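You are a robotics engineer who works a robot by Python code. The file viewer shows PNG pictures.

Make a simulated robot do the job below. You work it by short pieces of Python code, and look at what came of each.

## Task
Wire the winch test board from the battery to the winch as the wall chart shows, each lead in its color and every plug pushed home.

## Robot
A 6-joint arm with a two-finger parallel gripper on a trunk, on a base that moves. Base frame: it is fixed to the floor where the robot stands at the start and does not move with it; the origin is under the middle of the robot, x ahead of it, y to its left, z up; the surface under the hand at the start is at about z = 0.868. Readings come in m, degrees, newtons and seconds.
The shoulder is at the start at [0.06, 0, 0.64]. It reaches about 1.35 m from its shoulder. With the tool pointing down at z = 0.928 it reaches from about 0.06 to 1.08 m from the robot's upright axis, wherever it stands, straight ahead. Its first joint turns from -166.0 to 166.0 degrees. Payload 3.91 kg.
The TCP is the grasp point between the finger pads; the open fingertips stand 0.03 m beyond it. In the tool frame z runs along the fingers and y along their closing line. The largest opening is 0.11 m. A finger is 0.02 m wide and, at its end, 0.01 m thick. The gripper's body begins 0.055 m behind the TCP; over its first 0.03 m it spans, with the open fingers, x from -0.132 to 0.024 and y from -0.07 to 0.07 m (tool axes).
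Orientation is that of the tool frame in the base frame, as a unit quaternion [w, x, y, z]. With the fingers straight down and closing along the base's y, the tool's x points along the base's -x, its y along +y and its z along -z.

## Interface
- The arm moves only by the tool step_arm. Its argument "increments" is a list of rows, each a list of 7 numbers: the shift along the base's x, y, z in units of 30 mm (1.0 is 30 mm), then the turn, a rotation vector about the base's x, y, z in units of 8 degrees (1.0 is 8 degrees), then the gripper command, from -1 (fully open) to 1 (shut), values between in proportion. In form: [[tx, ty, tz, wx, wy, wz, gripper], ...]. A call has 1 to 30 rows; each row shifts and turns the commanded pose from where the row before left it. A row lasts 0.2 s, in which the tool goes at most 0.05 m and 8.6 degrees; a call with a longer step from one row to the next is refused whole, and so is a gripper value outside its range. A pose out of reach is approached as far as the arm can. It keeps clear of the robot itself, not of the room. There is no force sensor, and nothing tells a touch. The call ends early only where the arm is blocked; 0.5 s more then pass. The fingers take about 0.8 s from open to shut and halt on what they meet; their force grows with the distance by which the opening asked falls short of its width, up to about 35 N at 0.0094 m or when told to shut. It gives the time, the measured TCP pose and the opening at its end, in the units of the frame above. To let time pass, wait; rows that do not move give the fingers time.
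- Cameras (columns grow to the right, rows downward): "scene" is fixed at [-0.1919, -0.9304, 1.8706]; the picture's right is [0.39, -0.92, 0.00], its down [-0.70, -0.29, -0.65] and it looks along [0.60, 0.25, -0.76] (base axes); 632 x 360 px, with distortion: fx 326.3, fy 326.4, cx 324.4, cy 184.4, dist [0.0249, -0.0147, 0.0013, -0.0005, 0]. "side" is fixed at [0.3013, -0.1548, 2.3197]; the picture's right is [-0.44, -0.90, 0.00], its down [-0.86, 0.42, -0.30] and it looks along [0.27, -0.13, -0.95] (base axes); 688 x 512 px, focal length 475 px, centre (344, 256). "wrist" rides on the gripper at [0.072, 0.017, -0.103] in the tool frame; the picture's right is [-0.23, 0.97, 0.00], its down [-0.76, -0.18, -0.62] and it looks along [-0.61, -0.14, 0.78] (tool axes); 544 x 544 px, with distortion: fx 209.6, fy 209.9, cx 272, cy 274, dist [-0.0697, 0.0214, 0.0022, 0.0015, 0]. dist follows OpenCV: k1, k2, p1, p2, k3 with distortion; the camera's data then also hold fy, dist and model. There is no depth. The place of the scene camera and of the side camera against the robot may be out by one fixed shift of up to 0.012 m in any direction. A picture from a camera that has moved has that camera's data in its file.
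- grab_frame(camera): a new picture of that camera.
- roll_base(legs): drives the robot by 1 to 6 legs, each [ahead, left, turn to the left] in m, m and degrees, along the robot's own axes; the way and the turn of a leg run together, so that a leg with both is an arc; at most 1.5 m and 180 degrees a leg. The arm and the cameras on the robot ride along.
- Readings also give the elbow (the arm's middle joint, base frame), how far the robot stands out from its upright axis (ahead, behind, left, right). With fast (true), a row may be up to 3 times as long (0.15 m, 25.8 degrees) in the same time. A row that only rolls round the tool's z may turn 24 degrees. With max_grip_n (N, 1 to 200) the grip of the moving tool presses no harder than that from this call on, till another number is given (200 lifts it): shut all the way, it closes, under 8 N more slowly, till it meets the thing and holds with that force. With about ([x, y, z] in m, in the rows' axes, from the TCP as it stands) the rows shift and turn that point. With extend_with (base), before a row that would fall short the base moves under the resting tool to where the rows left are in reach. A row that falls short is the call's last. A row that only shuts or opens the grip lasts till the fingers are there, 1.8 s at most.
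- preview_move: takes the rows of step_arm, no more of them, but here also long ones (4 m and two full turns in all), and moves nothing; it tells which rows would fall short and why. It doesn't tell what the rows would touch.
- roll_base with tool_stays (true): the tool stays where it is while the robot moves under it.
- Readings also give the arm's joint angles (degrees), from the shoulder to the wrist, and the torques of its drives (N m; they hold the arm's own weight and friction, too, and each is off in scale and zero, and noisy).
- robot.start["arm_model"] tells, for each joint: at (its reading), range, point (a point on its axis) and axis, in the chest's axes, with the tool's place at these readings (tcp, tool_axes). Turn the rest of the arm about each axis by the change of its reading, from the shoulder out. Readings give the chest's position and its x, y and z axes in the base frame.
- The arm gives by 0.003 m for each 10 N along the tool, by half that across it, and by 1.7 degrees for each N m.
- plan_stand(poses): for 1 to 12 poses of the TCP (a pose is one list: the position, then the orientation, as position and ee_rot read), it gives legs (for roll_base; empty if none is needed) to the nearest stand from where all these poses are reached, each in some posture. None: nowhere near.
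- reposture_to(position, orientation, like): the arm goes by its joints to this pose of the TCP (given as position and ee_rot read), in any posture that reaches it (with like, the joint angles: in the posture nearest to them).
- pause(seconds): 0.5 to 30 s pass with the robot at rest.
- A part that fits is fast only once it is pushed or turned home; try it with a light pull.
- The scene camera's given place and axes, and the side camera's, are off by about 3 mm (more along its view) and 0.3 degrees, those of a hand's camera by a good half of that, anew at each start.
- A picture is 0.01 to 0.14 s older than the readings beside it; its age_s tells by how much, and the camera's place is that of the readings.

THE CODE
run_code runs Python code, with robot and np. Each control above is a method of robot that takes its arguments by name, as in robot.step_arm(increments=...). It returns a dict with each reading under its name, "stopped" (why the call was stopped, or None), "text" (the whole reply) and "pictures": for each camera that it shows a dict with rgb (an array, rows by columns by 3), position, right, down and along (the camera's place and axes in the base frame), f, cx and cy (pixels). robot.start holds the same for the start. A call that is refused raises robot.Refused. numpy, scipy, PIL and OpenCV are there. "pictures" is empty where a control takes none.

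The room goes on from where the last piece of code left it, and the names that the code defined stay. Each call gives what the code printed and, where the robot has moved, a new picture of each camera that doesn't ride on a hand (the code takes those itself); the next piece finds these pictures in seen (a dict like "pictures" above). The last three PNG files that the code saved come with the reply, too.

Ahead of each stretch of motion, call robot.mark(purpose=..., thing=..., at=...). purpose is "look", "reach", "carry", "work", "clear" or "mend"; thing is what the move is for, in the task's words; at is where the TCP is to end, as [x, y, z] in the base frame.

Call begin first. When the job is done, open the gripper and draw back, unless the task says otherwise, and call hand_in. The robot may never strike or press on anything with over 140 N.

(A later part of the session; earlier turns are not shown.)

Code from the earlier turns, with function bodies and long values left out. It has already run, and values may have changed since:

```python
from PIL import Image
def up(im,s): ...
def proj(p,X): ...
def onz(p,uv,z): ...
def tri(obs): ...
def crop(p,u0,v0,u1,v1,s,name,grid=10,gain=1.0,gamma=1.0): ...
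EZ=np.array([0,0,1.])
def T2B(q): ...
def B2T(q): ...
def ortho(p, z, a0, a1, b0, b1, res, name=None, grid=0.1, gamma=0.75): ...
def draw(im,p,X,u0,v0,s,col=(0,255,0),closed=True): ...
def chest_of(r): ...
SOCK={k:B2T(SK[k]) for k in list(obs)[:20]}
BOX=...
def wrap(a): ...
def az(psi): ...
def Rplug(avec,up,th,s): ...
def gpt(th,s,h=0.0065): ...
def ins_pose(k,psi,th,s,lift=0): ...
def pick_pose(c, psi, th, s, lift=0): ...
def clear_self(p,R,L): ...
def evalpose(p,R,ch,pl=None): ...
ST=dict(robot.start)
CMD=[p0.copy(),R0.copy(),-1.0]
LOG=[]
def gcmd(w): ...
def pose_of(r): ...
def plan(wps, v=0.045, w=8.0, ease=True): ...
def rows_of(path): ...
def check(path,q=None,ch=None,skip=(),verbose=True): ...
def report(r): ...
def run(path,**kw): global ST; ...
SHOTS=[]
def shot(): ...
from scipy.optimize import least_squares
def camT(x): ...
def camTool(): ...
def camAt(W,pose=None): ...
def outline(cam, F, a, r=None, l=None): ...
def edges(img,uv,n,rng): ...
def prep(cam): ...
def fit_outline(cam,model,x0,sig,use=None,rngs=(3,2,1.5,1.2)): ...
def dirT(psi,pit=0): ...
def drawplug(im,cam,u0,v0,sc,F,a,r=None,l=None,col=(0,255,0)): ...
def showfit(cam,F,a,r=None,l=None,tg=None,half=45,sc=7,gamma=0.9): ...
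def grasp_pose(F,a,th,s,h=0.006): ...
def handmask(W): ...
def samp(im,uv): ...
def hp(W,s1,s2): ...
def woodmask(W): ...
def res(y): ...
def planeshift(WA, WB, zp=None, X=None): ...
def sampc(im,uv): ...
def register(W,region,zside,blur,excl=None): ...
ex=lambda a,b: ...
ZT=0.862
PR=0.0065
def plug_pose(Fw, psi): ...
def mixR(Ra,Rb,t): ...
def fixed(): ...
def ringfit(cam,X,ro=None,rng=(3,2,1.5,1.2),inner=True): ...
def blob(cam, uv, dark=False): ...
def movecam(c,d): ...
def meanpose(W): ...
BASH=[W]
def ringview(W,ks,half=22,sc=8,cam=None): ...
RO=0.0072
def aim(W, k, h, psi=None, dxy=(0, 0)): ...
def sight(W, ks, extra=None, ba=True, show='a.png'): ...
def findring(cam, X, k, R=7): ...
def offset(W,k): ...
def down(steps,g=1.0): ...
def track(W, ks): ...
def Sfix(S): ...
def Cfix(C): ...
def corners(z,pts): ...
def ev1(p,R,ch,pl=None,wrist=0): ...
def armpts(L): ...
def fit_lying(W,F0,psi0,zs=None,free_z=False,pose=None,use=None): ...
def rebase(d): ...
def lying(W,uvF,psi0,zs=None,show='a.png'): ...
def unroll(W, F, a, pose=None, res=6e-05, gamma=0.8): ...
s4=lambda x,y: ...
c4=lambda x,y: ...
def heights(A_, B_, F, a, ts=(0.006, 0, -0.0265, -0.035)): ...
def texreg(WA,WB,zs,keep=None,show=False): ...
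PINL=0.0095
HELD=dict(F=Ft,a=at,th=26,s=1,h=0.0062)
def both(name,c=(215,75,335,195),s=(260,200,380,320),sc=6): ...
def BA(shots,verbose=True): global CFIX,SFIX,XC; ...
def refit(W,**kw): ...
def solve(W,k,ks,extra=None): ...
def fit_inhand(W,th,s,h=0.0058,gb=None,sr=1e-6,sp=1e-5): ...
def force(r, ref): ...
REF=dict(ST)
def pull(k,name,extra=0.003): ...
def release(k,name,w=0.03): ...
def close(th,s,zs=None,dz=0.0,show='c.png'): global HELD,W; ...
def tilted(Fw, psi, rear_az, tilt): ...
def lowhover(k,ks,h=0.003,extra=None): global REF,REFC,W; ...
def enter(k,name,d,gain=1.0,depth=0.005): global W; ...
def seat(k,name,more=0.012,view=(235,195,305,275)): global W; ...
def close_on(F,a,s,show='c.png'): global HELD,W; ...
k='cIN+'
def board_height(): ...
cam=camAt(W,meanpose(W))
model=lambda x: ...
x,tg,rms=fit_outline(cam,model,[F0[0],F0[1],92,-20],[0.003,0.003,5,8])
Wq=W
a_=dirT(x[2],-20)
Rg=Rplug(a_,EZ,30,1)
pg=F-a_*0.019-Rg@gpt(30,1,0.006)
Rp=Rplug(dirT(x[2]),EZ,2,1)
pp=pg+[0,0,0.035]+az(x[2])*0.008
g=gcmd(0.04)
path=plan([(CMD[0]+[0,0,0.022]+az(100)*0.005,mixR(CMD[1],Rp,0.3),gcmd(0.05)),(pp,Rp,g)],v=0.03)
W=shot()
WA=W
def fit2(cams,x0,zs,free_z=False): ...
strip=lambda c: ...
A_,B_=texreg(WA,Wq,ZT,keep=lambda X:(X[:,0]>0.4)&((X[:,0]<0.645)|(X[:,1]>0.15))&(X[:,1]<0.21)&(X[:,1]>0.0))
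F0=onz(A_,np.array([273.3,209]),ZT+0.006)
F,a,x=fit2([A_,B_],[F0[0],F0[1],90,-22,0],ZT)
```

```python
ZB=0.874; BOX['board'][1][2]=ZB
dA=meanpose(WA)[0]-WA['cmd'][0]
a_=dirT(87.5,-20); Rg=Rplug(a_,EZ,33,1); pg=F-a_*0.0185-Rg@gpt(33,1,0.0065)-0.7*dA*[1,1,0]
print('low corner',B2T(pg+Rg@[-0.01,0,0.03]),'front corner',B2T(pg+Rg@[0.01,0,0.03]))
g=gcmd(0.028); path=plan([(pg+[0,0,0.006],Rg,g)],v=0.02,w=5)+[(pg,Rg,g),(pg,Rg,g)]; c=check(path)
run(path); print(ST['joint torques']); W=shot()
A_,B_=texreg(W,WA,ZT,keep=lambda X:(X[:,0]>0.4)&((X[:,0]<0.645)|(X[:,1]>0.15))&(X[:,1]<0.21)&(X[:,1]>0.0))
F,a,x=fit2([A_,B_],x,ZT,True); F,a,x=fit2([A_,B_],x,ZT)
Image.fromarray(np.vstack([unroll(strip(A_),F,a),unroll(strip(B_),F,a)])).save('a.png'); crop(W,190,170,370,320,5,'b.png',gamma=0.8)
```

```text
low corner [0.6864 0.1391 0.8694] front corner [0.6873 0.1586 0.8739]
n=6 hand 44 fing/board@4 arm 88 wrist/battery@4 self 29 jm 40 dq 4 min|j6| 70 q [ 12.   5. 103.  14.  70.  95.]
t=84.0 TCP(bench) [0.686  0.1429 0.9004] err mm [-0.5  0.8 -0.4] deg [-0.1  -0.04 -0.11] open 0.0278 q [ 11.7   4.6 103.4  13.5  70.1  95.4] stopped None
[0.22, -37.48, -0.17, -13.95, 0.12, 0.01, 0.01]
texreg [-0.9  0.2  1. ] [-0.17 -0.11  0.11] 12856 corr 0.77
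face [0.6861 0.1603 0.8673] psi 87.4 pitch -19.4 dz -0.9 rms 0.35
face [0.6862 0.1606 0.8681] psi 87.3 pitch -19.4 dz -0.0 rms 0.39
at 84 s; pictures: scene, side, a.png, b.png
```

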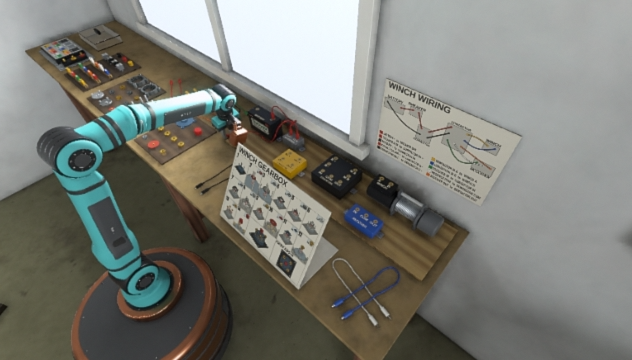

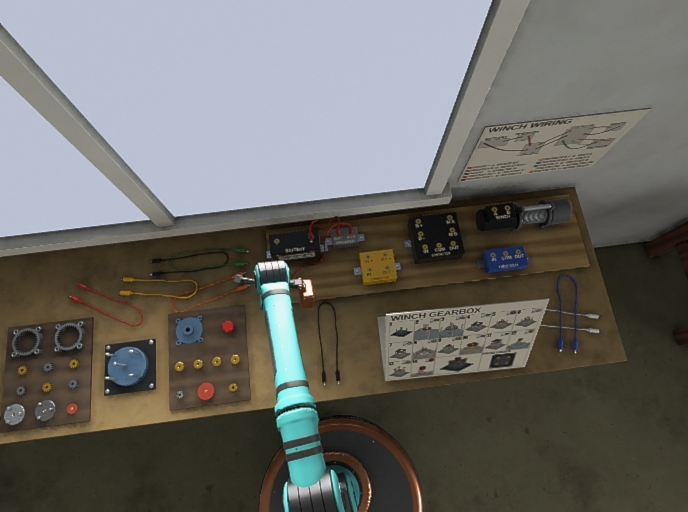

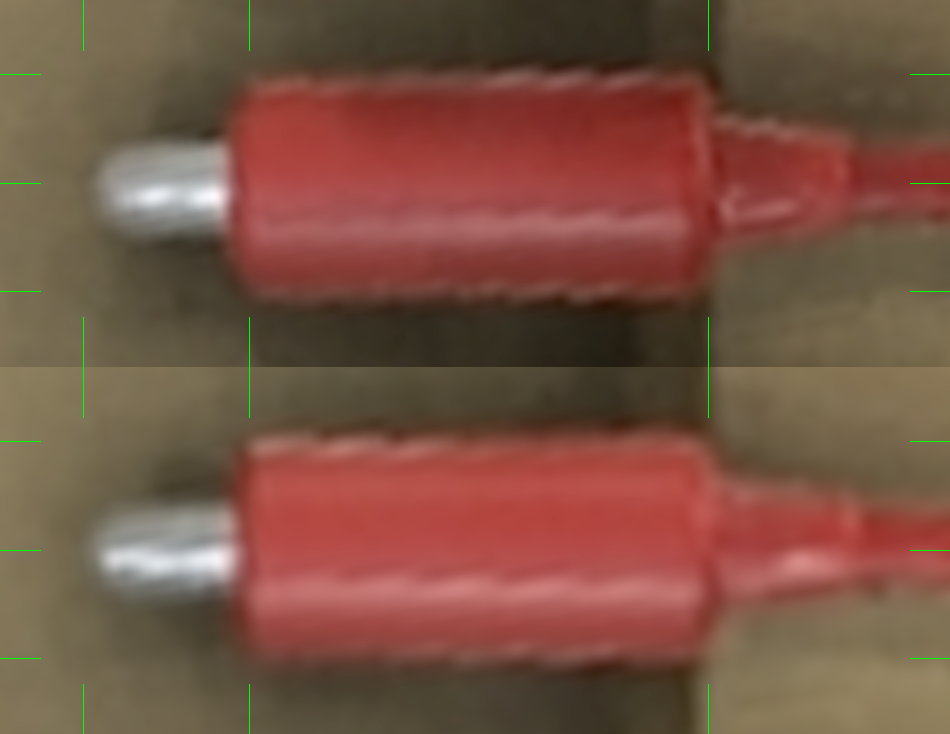

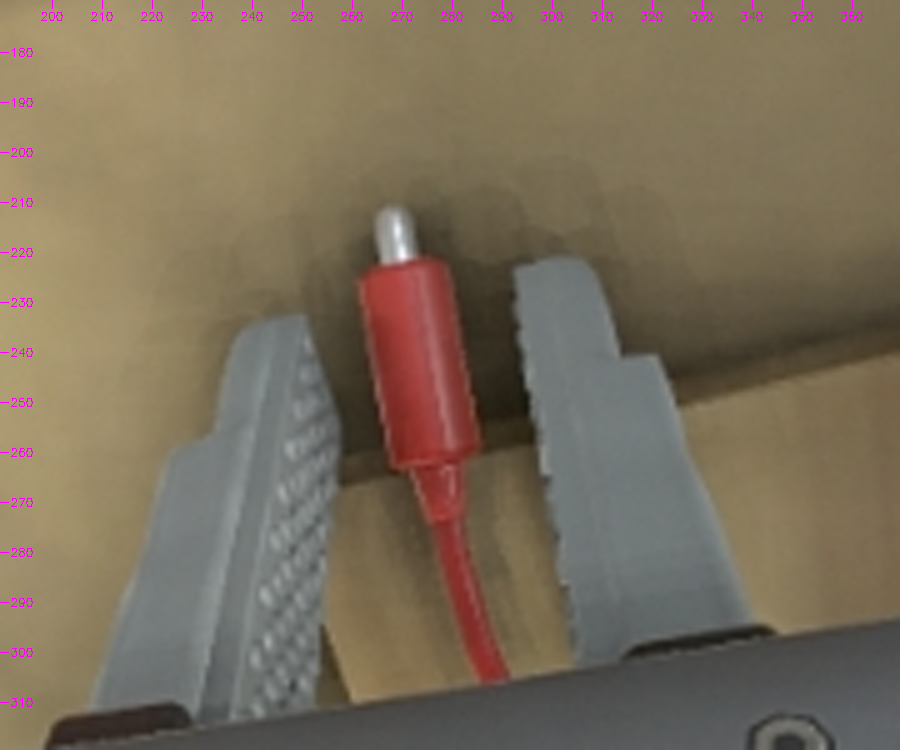

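```python
run([(CMD[0]-az(87.5)*0.0012,CMD[1],gcmd(0.02))])
a=dirT(87.4,-21); close_on(F,a,1,show=None); Wc=W
def moved(Wa,Wb):
    # shift of the plug in the hand between two pictures, in px, from its front half
    ct=camTool(); pts=[]
    G=np.array([[i,j] for i in np.linspace(-0.03,0.002,33) for j in np.linspace(-0.0025,0.0025,6)])
    uv=proj(ct,HELD['F']+G[:,:1]*HELD['a']+G[:,1:]*[0,1,0])
    r=[fit_inhand(w,HELD['th'],HELD['s'],h=HELD['h'],gb=(HELD['F']-gpt(HELD['th'],HELD['s'],HELD['h']))@HELD['a']) for w in(Wa,Wb)]
    d=(r[1][0][0]-r[0][0][0])*1e3; print('shift in hand',np.round(d,1),'rms %.2f'%r[1][3],'opening',Wa['open'],Wb['open']); return np.linalg.norm(d)>0.7 or abs(Wa['open']-Wb['open'])>0.0004
ph,Rh=plug_pose(T2B(SOCK[k]+[0,0,0.04]),130); pa,Ra=CMD[0],CMD[1]
robot.mark(purpose='carry',thing='second red lead, plug to connector IN +',at=[float(v) for v in ph-[0,0,0.04]])
path=plan([(pa+T2B([0,0,0.012]),Ra,1.0),(pa+T2B([-0.01,-0.02,0.05]),mixR(Ra,Rh,0.2),1.0)],v=0.025,w=6); check(path); run(path)
W=shot(); bad=moved(Wc,W)
if not bad:
    path=plan([(T2B([0.66,0.0,0.99]),mixR(Ra,Rh,0.6),1.0),(ph+T2B([-0.025,0.03,0.015]),mixR(Ra,Rh,0.95),1.0),(ph,Rh,1.0)],v=0.03,w=6); c=check(path); run(path)
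    W=shot(); bad=moved(Wc,W); solve(W,k,['cIN+','cIN-','cOUT+','cOUT-'])
Image.fromarray(np.hstack([crop(w,240,185,305,275,7,None,gamma=0.7) for w in SHOTS[-3:]])).save('b.png'); Image.fromarray(up(W['rgb'],1.5)).save('a.png')
```

```text
t=84.7 TCP(bench) [0.6869 0.1405 0.8994] err mm [ 0.4 -0.5 -1.4] deg [-0.04  0.05 -0.1 ] open 0.02 q [ 11.9   4.5 103.4  13.5  70.2  95.2] stopped None
t=85.3 TCP(bench) [0.6872 0.141  0.8992] err mm [ 0.7  0.1 -1.6] deg [-0.04  0.07 -0.26] open 0.0115 q [ 11.8   4.6 103.4  13.5  70.2  95.3] stopped None
th 34.0 h 7.6
in hand: ahead 17.1 side 0.5 range -0.0 pitch -0.0 rms 0.20
n=5 hand 45 body/battery@0 arm 94 wrist/battery@0 self 31 jm 42 dq 4 min|j6| 71 q [  9.   2. 101.  -1.  73.  94.]
t=86.8 TCP(bench) [0.6765 0.1222 0.9512] err mm [0.  1.3 0.4] deg [-0.2   0.03 -0.14] open 0.0115 q [  9.1   1.8 100.7  -1.   73.2  94.6] stopped None
shift in hand [0.5 0.1 0.3] rms 0.28 opening 0.0115 0.0115
n=13 hand 58 body/battery@12 arm 106 fore/card@12 self 32 jm 39 dq 6 min|j6| 42 q [ 24.   1. 108. -60.  42.  81.]
t=89.8 TCP(bench) [ 0.7511 -0.162   0.9831] err mm [0.3 0.1 1.9] deg [ 0.1  -0.03  0.17] open 0.0115 q [ 23.8   0.5 108.3 -59.8  42.6  80.9] stopped None
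shift in hand [ 0.5 -0.3  0.4] rms 0.38 opening 0.0115 0.0115
cIN+ [-1.5 -0.5] r 7.8 e 0.12 f 0.97; cIN- [-0.8 -1.3] r 7.1 e 0.16 f 1.00; cOUT+ [-0.8 -0.5] r 7.8 e 0.13 f 0.89; cOUT- [-1.1 -0.8] r 7.7 e 0.16 f 0.89; 
rms 0.70 mount [ 0.3 -1.5  1. ] [ 0.14 -0.01 -0.12] scale 0.0012
shot 47 d [0.2 0.8 1. ] [0.07 0.13 0.12] {'cIN+': (0.2, -0.1), 'cIN-': (-0.2, 0.2), 'cOUT+': (-0.2, -0.0), 'cOUT-': (0.2, -0.1)}
in hand: ahead 17.7 side 0.1 range 0.0 pitch 0.0 rms 0.37
pin tip - socket (mm) [-0.   1.2 32.5] toward hand 0.9 sideways -0.8 axis [-0.2  0.2]
sigma [0.3 0.5 0.3] pose-cmd [0.1 1.  2.6]
at 90 s; pictures: scene, side, c.png, b.png, a.png
```

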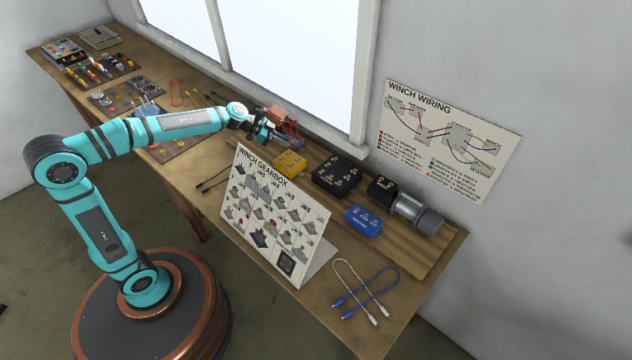

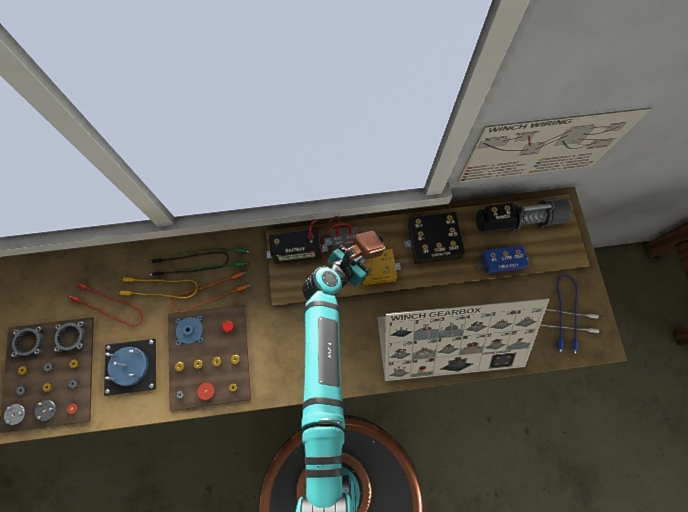

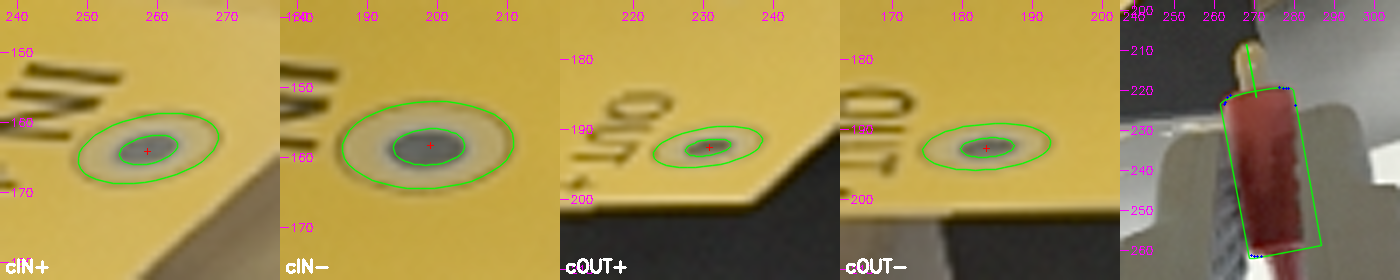

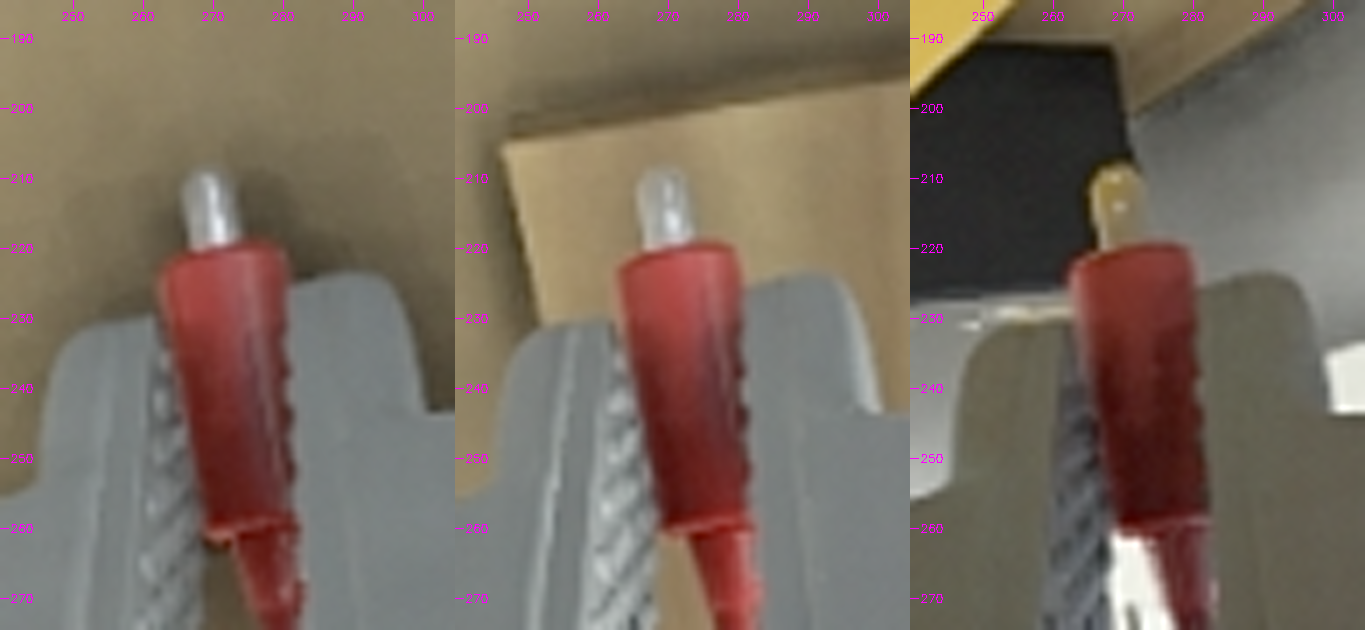

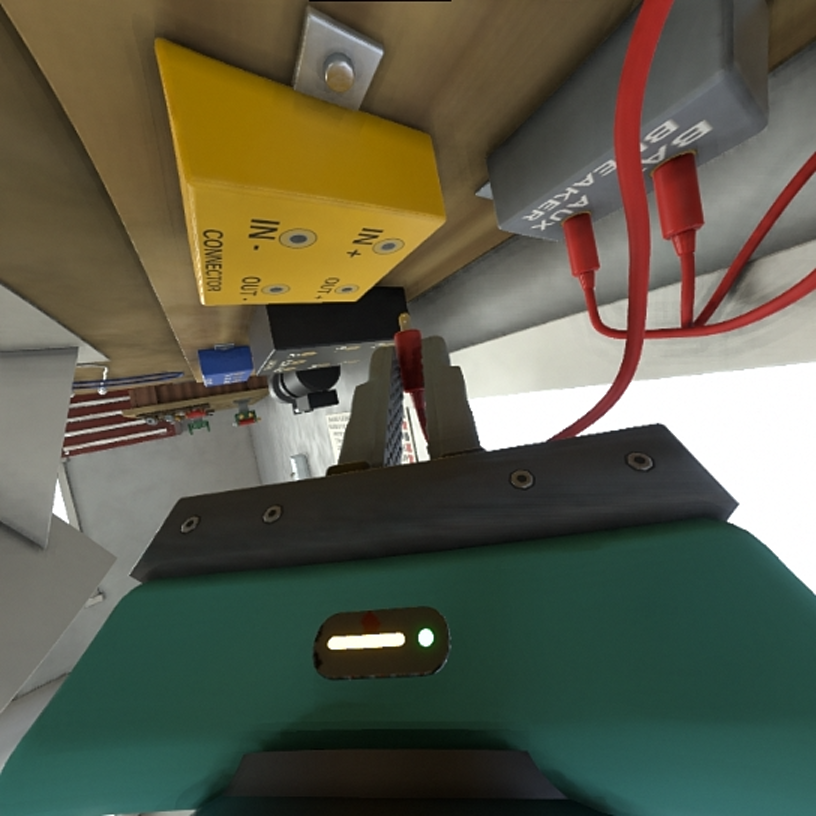

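```python
d=lowhover(k,['cIN+','cIN-','cOUT+','cOUT-'],h=0.002)
if np.hypot(d[0],d[1])<0.003 and len(W['obs'])>=2 and d[2]>0.0005: enter(k,'red plug in connector IN +',d)
```

```text
n=6 hand 41 fing/connector@4 arm 97 wrist/battery@4 self 48 jm 36 dq 1 min|j6| 41 q [ 24.   2. 111. -64.  41.  86.]
t=91.1 TCP(bench) [ 0.7503 -0.1637  0.9512] err mm [-0.4 -0.5  0.6] deg [-0.    0.04 -0.11] open 0.0115 q [ 24.    1.2 111.  -63.9  40.8  86. ] stopped None
cIN+ [0.4 3.1] r 7.5 e 0.12 f 0.53; cIN- [1.4 0.3] r 7.3 e 0.17 f 0.89; cOUT+ [ 0.3 -0.2] r 7.7 e 0.09 f 0.75; cOUT- [ 1.1 -0.1] r 7.2 e 0.23 f 0.67; 
rms 1.17 mount [ 0.5 -1.5  0.9] [ 0.15 -0.05 -0.15] scale 0.0013
shot 48 d [-0.7  2.   0.8] [-0.21  0.14  0.09] {'cIN+': (-0.0, -2.4), 'cIN-': (-0.0, 0.1), 'cOUT+': (0.1, 0.2), 'cOUT-': (-0.1, -0.0)}
in hand: ahead 17.6 side 0.2 range 0.0 pitch 0.0 rms 0.33
pin tip - socket (mm) [-1.3  0.1  1.1] toward hand 0.9 sideways 0.9 axis [ 0.  -0.5]
sigma [0.3 0.5 0.2] pose-cmd [-1.2  1.1  1.3]
t=92.0 TCP(bench) [ 0.7509 -0.1613  0.9503] err mm [-1.1  2.   5.8] deg [-0.71 -0.77  0.08] open 0.0115 q [ 23.7   1.4 111.4 -65.9  40.7  88. ] stopped None
force [19.9 10. ]
in hand: ahead 17.6 side 0.2 range 0.0 pitch 0.0 rms 0.32
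at 92 s; pictures: scene, side, c.png, b.png
```

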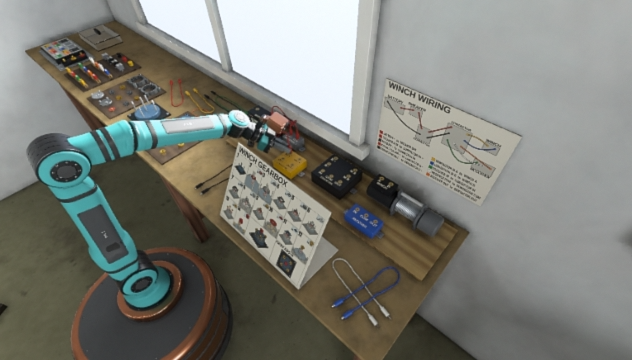

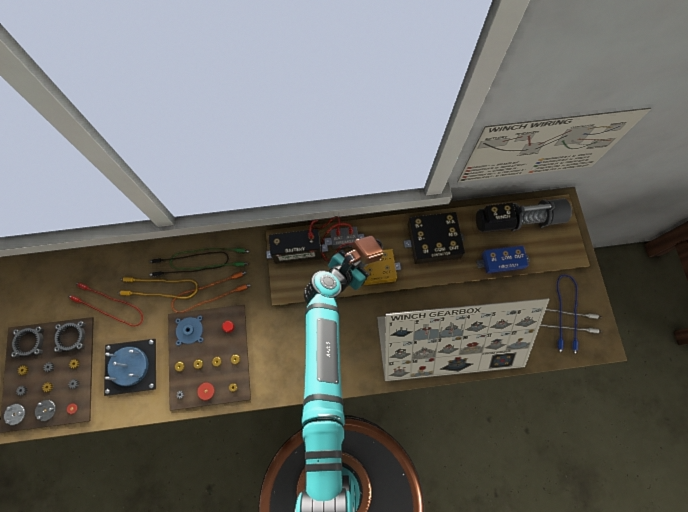

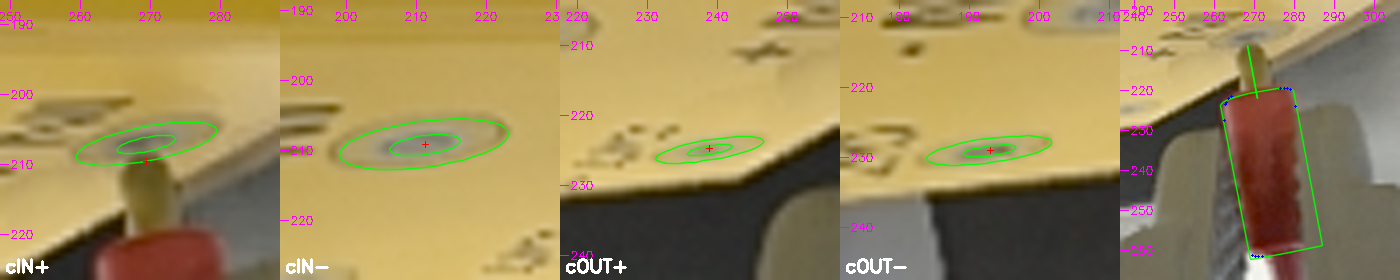

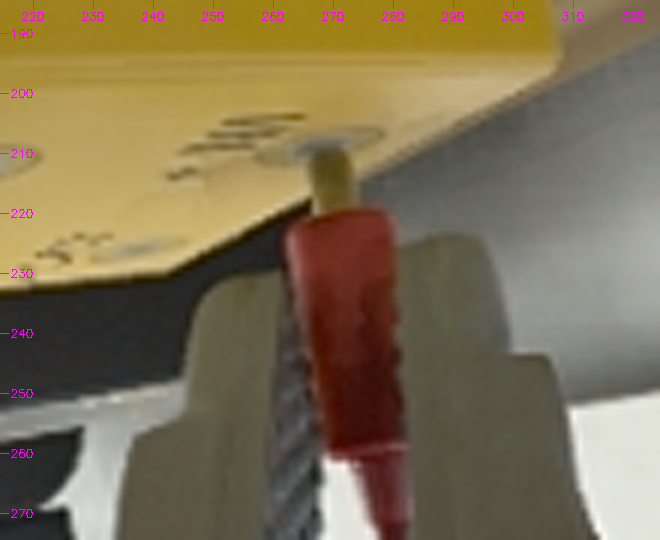

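```python
Wm=W; S2,C2=fixed()
robot.mark(purpose='mend',thing='red plug missed connector IN +, re-aim',at=[float(v) for v in CMD[0]+[0,0,0.007]])
run(down([-0.007]))
del BASH[-1]['obs']['cIN+']; BA(BASH)
track(Wm,['cIN-','cOUT+','cOUT-']); offset(Wm,k)
W=shot(); track(W,['cIN-','cOUT+','cOUT-']); offset(W,k)
ims=[]
for w in(Wm,W):
    cam=camAt(w,w['pose']); im=crop(w,252,196,288,226,20,None,gamma=1.0,grid=2); an=np.linspace(0,2*np.pi,40); E=np.c_[np.cos(an),np.sin(an),0*an]
    draw(im,cam,T2B(SOCK[k])+0.0035*E,252,196,20); draw(im,cam,T2B(SOCK[k])+RO*E,252,196,20); draw(im,camTool(),(HELD['F']+HELD['a']*PINL)[None],252,196,20,(255,0,0)); ims.append(im)
Image.fromarray(np.hstack(ims)).save('a.png')
p,R=Wm['pose']; i2=crop(Cfix(C2),277,135,303,162,26,None,gamma=0.8,grid=5); drawplug(i2,CFIX,277,135,26,p+R@HELD['F'],R@HELD['a']); Image.fromarray(i2).save('b.png')
```

```text
t=92.7 TCP(bench) [ 0.7507 -0.162   0.9503] err mm [-1.3  1.3 -1.2] deg [ 0.03 -0.01  0.11] open 0.0115 q [ 23.8   1.3 111.  -64.   40.8  86.1] stopped None
rms 0.70 mount [ 0.5 -1.6  0.9] [ 0.12 -0.07 -0.12] scale 0.0013
shot 48 d [-0.7  1.8  1. ] [-0.08 -0.05  0.07] {'cIN-': (-0.0, -0.0), 'cOUT+': (0.1, 0.1), 'cOUT-': (-0.1, 0.0)}
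cIN- [-0.9 -2.8] r 7.5 e 0.17 f 1.00; cOUT+ [ 0.1 -1.4] r 7.5 e 0.09 f 0.64; cOUT- [-0.4 -2.3] r 7.2 e 0.16 f 0.86; 
track d [ 0.6 -1.2  1.3] res 1.8 pose-cmd [-0.6  0.1  5.4]
pin tip - socket (mm) [ 0.9 -1.4 -0.5] toward hand -1.7 sideways 0.1 axis [ 0.8 -0.9]
cIN- [-0.3  0.4] r 7.8 e 0.17 f 1.00; cOUT+ [-0.5  0.7] r 6.9 e 0.14 f 0.36; cOUT- [-0.   0.1] r 7.8 e 0.16 f 0.86; 
track d [-0.1  1.   0.1] res 0.3 pose-cmd [-1.   1.8 -0.6]
pin tip - socket (mm) [0.2 0.8 0.1] toward hand 0.5 sideways -0.7 axis [ 0.2 -0.3]
at 93 s; pictures: scene, side, a.png, b.png
```

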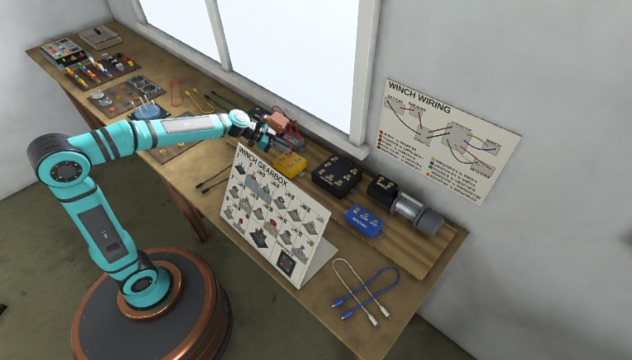

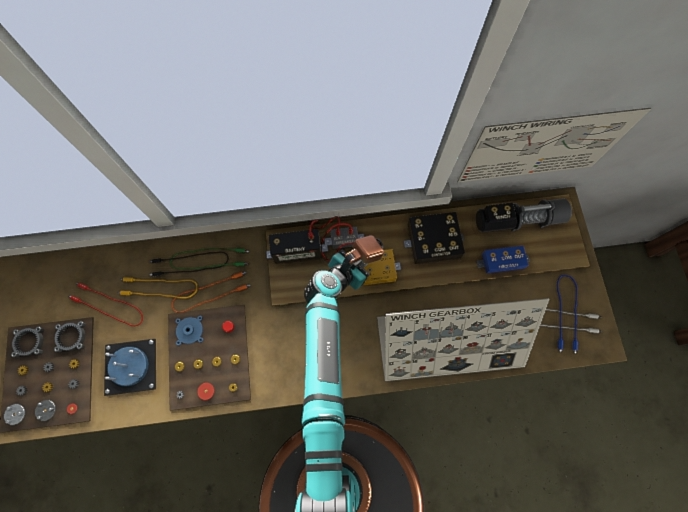

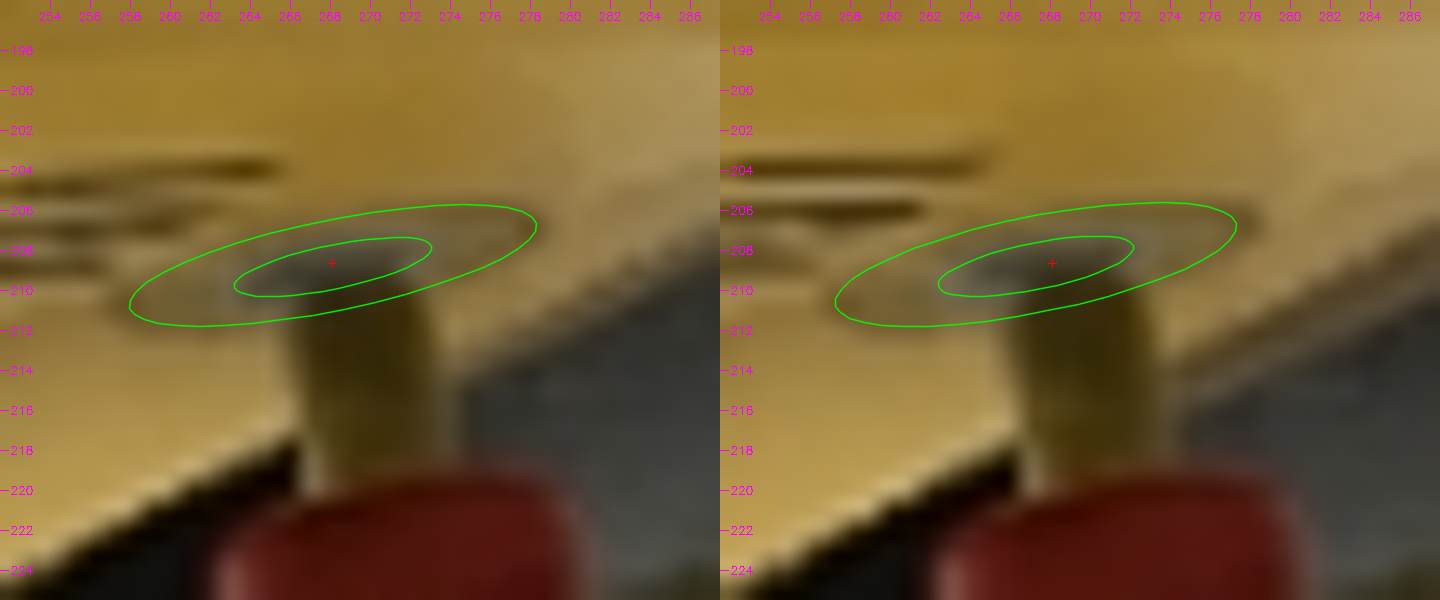

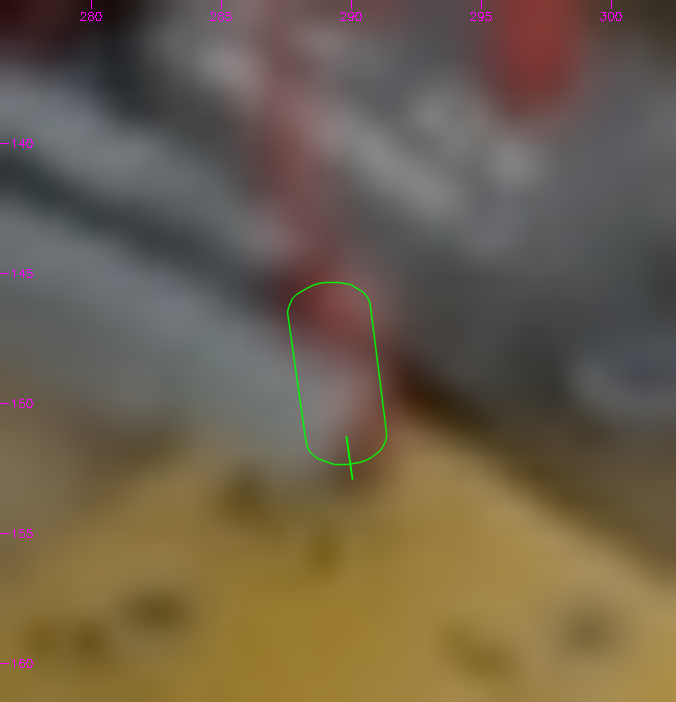

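```python
p,R=CMD[0],CMD[1]; u=az(130); ey=R[:,1]
p1=p+u*0.0015-ey*0.0007+[0,0,0.001]; p2=p+u*0.0028-ey*0.001
run([(p1,R,1.),(p2,R,1.),(p2-[0,0,0.002],R,1.),(p2-[0,0,0.0045],R,1.)]); print('force',force(ST,REF))
W=shot(); track(W,['cIN-','cOUT+','cOUT-']); offset(W,k); crop(W,245,190,295,235,14,'b.png',grid=5)
```

```text
t=93.9 TCP(bench) [ 0.7484 -0.1607  0.9482] err mm [-1.   1.1  1.2] deg [-0.19 -0.22  0.15] open 0.0115 q [ 23.7   1.1 111.6 -64.8  40.6  87.1] stopped None
force [6.9 3.5]
cIN- [-1.3 -1.3] r 7.5 e 0.09 f 1.00; numpy/_core/fromnumeric.py:3860: RuntimeWarning: Mean of empty slice.
  return _methods._mean(a, axis=axis, dtype=dtype,
numpy/_core/_methods.py:144: RuntimeWarning: invalid value encountered in scalar divide
  ret = ret.dtype.type(ret / rcount)
cOUT+ [ 0.  -0.5] r 7.2 e nan f 0.00; cOUT- [-1.1 -0.8] r 7.6 e 0.13 f 0.97; 
track d [ 0.8 -0.4  0.7] res 0.2 pose-cmd [-0.1  0.4  1.6]
pin tip - socket (mm) [-1.2  0.8 -2. ] toward hand 1.4 sideways 0.5 axis [ 0.4 -0.4]
at 94 s; pictures: scene, side, b.png
```

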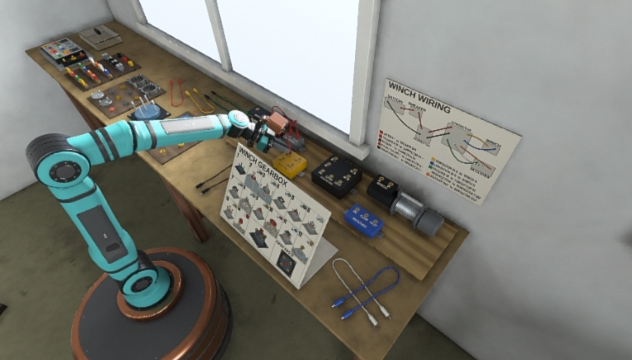

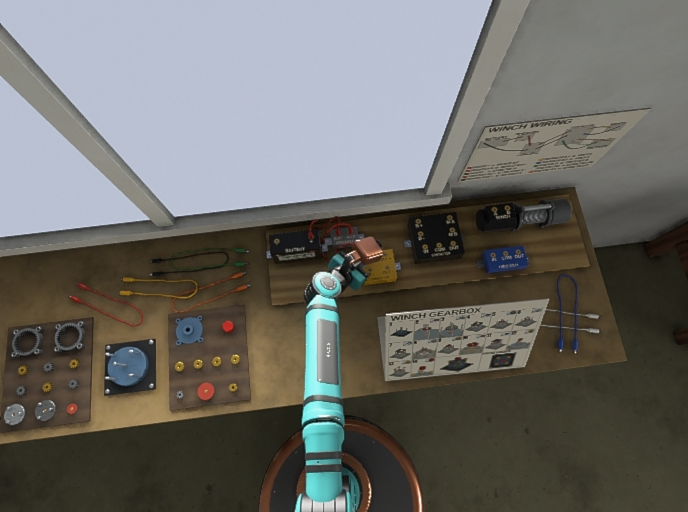

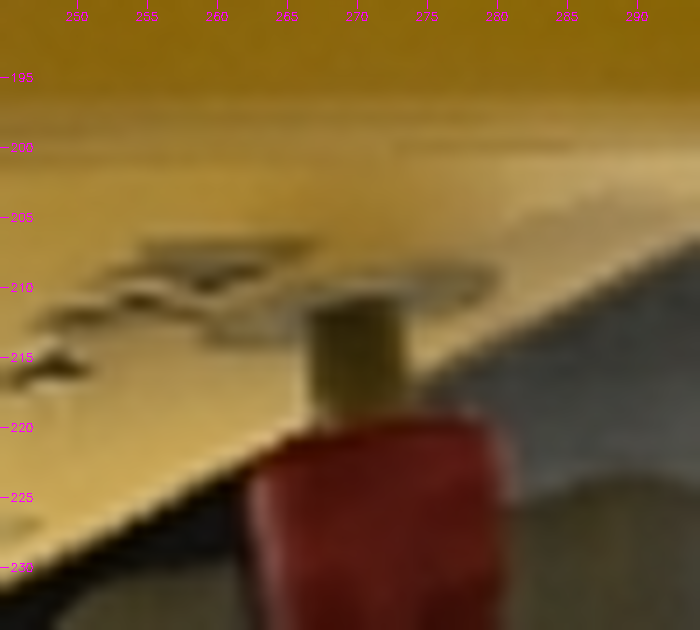

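```python
import inspect
robot.mark(purpose='work',thing='press home red plug in connector IN +',at=[float(v) for v in CMD[0]-[0,0,0.0125]])
ok=seat(k,'red plug in connector IN +',more=0.0125); print(ok)
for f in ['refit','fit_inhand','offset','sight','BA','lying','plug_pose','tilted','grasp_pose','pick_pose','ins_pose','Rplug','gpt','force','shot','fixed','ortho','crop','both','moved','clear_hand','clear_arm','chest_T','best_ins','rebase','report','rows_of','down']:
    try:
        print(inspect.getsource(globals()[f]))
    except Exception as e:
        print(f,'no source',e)
```

```text
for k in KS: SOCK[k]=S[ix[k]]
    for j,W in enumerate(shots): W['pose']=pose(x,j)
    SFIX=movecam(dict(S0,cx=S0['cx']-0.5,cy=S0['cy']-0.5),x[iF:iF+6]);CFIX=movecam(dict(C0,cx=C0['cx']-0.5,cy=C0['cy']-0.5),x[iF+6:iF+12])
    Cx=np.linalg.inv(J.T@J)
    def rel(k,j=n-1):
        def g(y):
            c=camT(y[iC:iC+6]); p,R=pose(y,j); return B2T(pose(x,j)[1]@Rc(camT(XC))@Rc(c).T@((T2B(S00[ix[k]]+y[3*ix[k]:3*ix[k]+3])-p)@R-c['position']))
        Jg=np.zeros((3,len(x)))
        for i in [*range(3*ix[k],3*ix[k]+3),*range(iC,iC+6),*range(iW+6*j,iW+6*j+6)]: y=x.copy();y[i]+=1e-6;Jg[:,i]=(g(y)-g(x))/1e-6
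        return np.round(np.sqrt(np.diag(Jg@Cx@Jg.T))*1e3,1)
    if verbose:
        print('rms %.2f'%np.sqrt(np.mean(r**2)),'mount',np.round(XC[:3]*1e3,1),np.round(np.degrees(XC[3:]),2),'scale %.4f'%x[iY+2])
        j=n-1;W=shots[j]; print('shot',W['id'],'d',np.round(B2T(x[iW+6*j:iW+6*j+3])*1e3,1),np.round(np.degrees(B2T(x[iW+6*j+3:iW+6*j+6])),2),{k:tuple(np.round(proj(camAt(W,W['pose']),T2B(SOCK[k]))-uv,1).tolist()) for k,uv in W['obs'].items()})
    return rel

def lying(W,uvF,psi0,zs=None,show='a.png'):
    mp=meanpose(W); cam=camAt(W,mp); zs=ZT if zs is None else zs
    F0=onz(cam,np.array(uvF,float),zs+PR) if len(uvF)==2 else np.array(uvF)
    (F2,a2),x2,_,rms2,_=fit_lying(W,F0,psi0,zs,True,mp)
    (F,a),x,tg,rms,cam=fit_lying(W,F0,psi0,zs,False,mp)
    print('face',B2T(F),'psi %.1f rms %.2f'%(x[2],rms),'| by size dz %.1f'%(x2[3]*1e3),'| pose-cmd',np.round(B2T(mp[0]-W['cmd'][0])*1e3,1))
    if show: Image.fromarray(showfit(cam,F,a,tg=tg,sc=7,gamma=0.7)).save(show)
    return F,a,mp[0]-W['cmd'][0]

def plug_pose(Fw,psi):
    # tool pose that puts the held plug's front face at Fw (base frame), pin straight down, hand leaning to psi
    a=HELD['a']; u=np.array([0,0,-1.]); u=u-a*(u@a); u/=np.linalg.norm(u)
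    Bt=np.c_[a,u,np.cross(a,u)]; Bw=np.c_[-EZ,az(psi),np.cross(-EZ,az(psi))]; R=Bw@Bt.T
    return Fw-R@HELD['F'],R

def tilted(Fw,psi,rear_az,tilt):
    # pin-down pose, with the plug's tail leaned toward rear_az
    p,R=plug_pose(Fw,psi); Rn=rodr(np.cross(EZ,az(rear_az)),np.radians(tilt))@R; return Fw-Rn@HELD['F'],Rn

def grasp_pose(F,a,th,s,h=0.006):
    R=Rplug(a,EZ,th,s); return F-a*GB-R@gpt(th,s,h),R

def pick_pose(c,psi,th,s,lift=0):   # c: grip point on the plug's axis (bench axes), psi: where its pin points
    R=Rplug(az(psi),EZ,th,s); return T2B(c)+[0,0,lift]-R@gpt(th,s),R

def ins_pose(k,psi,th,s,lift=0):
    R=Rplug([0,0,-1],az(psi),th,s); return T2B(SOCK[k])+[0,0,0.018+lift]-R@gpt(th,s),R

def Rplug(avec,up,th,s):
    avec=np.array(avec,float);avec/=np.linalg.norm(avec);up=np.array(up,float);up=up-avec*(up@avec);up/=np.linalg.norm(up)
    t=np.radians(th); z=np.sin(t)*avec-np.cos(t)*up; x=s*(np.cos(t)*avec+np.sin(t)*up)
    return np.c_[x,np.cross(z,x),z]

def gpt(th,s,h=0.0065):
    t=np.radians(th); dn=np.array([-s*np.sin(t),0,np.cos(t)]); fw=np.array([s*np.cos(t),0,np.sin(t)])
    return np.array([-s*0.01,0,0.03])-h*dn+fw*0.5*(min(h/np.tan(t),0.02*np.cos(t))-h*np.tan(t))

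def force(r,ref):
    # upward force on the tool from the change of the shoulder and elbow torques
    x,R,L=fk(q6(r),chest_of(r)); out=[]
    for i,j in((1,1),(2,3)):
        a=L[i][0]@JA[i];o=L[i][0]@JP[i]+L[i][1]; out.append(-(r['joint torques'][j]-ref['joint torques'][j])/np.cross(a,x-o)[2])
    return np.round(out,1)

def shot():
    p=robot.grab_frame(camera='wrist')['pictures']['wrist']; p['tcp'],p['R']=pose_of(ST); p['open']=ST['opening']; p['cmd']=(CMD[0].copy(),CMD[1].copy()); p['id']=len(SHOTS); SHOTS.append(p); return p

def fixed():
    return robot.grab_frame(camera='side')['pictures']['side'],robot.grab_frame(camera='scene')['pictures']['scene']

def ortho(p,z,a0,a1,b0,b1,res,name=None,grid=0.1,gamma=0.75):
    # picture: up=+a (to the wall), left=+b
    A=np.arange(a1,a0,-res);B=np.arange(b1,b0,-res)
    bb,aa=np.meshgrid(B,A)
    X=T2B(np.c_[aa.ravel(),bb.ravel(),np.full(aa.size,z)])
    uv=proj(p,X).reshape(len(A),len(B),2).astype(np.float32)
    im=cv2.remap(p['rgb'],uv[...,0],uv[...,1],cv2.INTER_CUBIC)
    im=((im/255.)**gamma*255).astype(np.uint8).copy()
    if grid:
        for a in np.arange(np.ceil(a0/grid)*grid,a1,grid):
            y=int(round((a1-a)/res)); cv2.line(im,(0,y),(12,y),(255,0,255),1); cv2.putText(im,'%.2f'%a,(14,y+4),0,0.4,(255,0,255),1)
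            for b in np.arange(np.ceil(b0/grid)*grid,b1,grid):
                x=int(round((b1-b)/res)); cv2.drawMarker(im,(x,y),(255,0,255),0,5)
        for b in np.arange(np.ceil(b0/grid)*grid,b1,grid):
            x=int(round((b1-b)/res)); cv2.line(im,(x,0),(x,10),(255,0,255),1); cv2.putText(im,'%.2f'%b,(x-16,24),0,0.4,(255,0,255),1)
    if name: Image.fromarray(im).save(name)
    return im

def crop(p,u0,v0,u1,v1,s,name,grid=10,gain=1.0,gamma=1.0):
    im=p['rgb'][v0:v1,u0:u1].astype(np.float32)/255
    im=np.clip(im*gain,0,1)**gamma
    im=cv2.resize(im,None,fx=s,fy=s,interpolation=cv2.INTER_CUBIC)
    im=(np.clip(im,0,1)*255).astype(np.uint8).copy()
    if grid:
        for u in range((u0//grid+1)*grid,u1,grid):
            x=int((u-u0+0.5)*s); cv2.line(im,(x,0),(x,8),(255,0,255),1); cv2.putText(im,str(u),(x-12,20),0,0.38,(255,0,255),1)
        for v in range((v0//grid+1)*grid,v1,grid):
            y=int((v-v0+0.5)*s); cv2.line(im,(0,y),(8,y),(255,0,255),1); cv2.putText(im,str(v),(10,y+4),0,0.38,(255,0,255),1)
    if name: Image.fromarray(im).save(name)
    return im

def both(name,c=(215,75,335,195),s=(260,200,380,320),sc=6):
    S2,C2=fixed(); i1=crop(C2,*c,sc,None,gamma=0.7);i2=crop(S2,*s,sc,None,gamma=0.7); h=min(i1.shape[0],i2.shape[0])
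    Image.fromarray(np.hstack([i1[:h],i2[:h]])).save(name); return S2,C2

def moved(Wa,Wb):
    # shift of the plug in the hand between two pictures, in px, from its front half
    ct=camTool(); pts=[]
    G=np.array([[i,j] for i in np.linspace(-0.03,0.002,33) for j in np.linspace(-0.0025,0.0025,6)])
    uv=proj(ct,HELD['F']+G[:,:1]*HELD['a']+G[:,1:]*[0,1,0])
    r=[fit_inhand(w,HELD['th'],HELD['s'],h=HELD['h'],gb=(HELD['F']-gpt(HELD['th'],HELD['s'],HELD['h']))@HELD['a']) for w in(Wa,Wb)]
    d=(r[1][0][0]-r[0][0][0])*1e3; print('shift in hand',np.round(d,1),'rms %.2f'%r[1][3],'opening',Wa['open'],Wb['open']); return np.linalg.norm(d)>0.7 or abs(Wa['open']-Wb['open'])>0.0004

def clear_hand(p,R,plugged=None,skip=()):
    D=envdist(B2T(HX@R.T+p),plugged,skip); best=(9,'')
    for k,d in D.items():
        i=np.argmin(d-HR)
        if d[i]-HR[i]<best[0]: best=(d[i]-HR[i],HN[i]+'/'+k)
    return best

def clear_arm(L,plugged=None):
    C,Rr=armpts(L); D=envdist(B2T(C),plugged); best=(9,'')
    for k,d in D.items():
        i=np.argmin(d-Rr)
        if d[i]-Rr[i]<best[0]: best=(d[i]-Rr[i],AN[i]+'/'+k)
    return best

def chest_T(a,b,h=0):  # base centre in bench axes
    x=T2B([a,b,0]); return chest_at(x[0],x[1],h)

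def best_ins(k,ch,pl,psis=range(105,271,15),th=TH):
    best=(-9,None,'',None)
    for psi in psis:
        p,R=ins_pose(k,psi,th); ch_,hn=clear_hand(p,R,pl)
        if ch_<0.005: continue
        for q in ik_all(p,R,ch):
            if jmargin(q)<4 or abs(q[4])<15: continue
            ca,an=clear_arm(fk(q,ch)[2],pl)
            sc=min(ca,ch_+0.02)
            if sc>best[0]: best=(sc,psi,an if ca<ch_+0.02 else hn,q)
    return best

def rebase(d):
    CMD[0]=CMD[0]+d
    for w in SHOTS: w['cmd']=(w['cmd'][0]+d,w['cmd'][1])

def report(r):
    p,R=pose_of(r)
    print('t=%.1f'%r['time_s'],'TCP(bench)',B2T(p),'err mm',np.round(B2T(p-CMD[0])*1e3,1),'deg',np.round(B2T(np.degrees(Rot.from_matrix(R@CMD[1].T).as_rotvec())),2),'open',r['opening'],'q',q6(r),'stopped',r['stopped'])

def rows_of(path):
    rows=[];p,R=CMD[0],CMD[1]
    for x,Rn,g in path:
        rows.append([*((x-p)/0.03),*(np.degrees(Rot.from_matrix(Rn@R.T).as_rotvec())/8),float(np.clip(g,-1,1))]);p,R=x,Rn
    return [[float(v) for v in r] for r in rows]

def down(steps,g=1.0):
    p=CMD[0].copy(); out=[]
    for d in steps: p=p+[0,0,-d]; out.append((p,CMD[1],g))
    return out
at 96 s; pictures: scene, side, b.png
```

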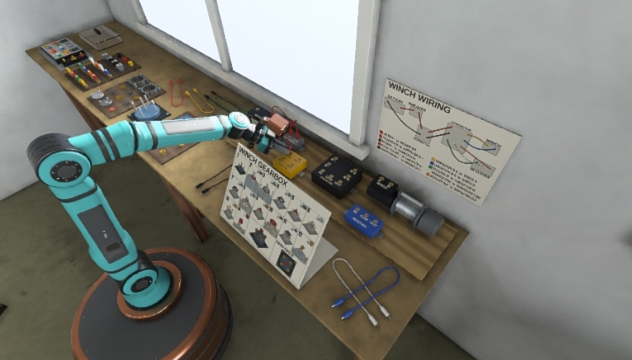

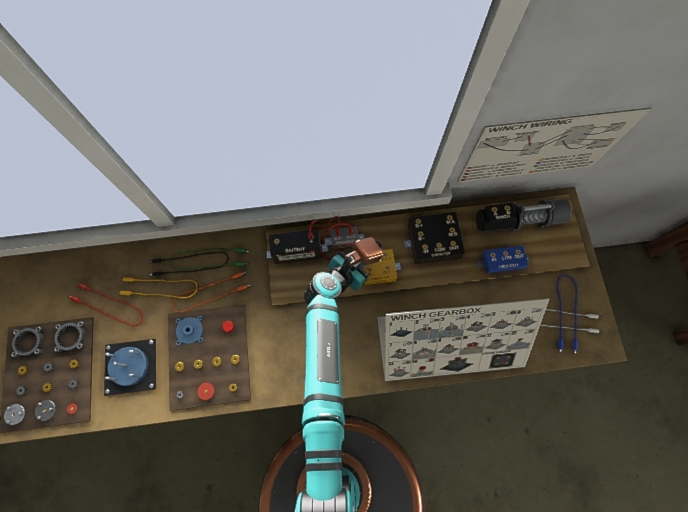

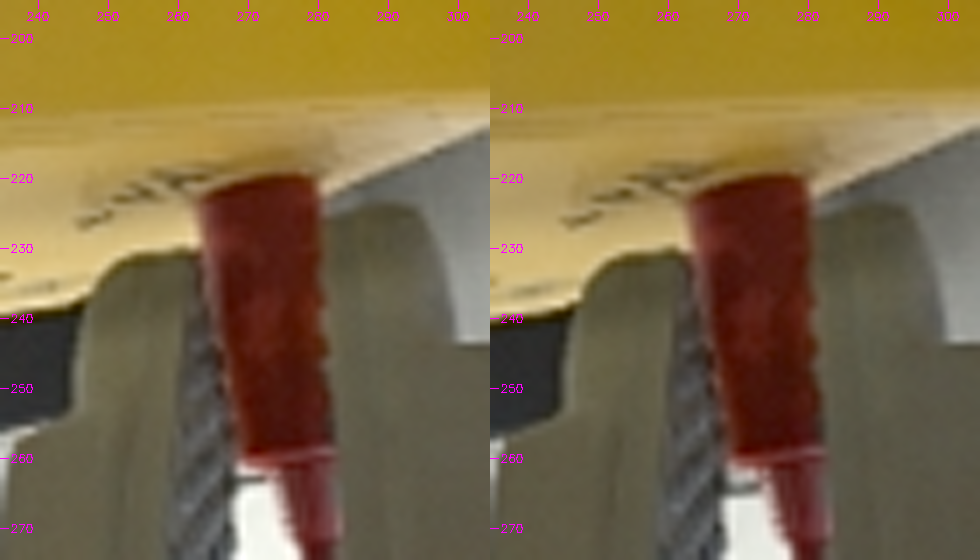

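```python
for c,R,r in LOG[-4:]: print(np.round(B2T(c),4),np.round(B2T(np.array(r['position'])),4),force(r,REF),r['opening'])
print(ok)
print(BOX)
```

```text
[ 0.752  -0.1633  0.9515] [ 0.7507 -0.162   0.9503] [-1.   0.1] 0.0115
[ 0.7494 -0.1618  0.947 ] [ 0.7484 -0.1607  0.9482] [6.9 3.5] 0.0115
[ 0.7494 -0.1618  0.9345] [ 0.7487 -0.1611  0.9411] [24.1 14.8] 0.0115
[ 0.7494 -0.1618  0.9435] [ 0.7492 -0.1615  0.9416] [-1.8  0.1] 0.0115
True
{'table': ([0.357, -0.907, 0.76], [0.95, 1.9, 0.862]), 'wall': ([0.944, -3, 0], [1.2, 3, 3]), 'sill': ([0.894, -0.45, 0.954], [0.95, 1.4, 1.002]), 'frame': ([0.91, -0.42, 1.0], [0.95, -0.37, 2.2]), 'mull': ([0.91, 0.44, 1.0], [0.95, 0.5, 2.2]), 'board': ([0.66, -0.88, 0.85], [0.911, 0.134, 0.874]), 'battery': ([0.79, -0.036, 0.87], [0.856, 0.115, 0.967]), 'breaker': ([0.815, -0.16, 0.87], [0.872, -0.073, 0.91]), 'connector': ([0.687, -0.26, 0.87], [0.782, -0.152, 0.912]), 'contactor': ([0.737, -0.476, 0.87], [0.875, -0.323, 0.927]), 'winch': ([0.795, -0.85, 0.87], [0.885, -0.525, 0.965]), 'wbox': ([0.811, -0.641, 0.87], [0.862, -0.553, 0.982]), 'receiver': ([0.678, -0.672, 0.87], [0.744, -0.541, 0.909]), 'tray': ([0.385, 0.218, 0.86], [0.675, 0.455, 0.905]), 'gbase': ([0.46, 0.495, 0.86], [0.6, 0.645, 0.975]), 'tray2': ([0.385, 0.68, 0.86], [0.69, 1.0, 0.905])}
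at 96 s; pictures: none, as the robot has not moved
```

```python
z0=pose_of(ST)[0][2]
run(down([-0.002])); print(force(ST,REF),'rose',(pose_of(ST)[0][2]-z0)*1e3)
W=shot(); refit(W)
Image.fromarray(np.hstack([crop(w,235,195,305,275,7,None,gamma=0.7) for w in SHOTS[-2:]])).save('b.png')
Image.fromarray(W['rgb']).resize((1088,1088)).save('a.png')
S,C=fixed(); ortho(Sfix(S),0.87,0.3,0.96,-0.4,0.3,0.0007,'c.png')
```

```text
t=96.0 TCP(bench) [ 0.7508 -0.1615  0.9425] err mm [ 1.4  0.4 -3. ] deg [0.47 0.23 0.12] open 0.0115 q [ 23.9   1.3 111.8 -64.   40.2  86.7] stopped None
[-8.4 -3.7] rose 0.9000000000000119
in hand: ahead 17.7 side 0.2 range 0.0 pitch 0.0 rms 0.32
at 96 s; pictures: scene, side, b.png, a.png, c.png
```

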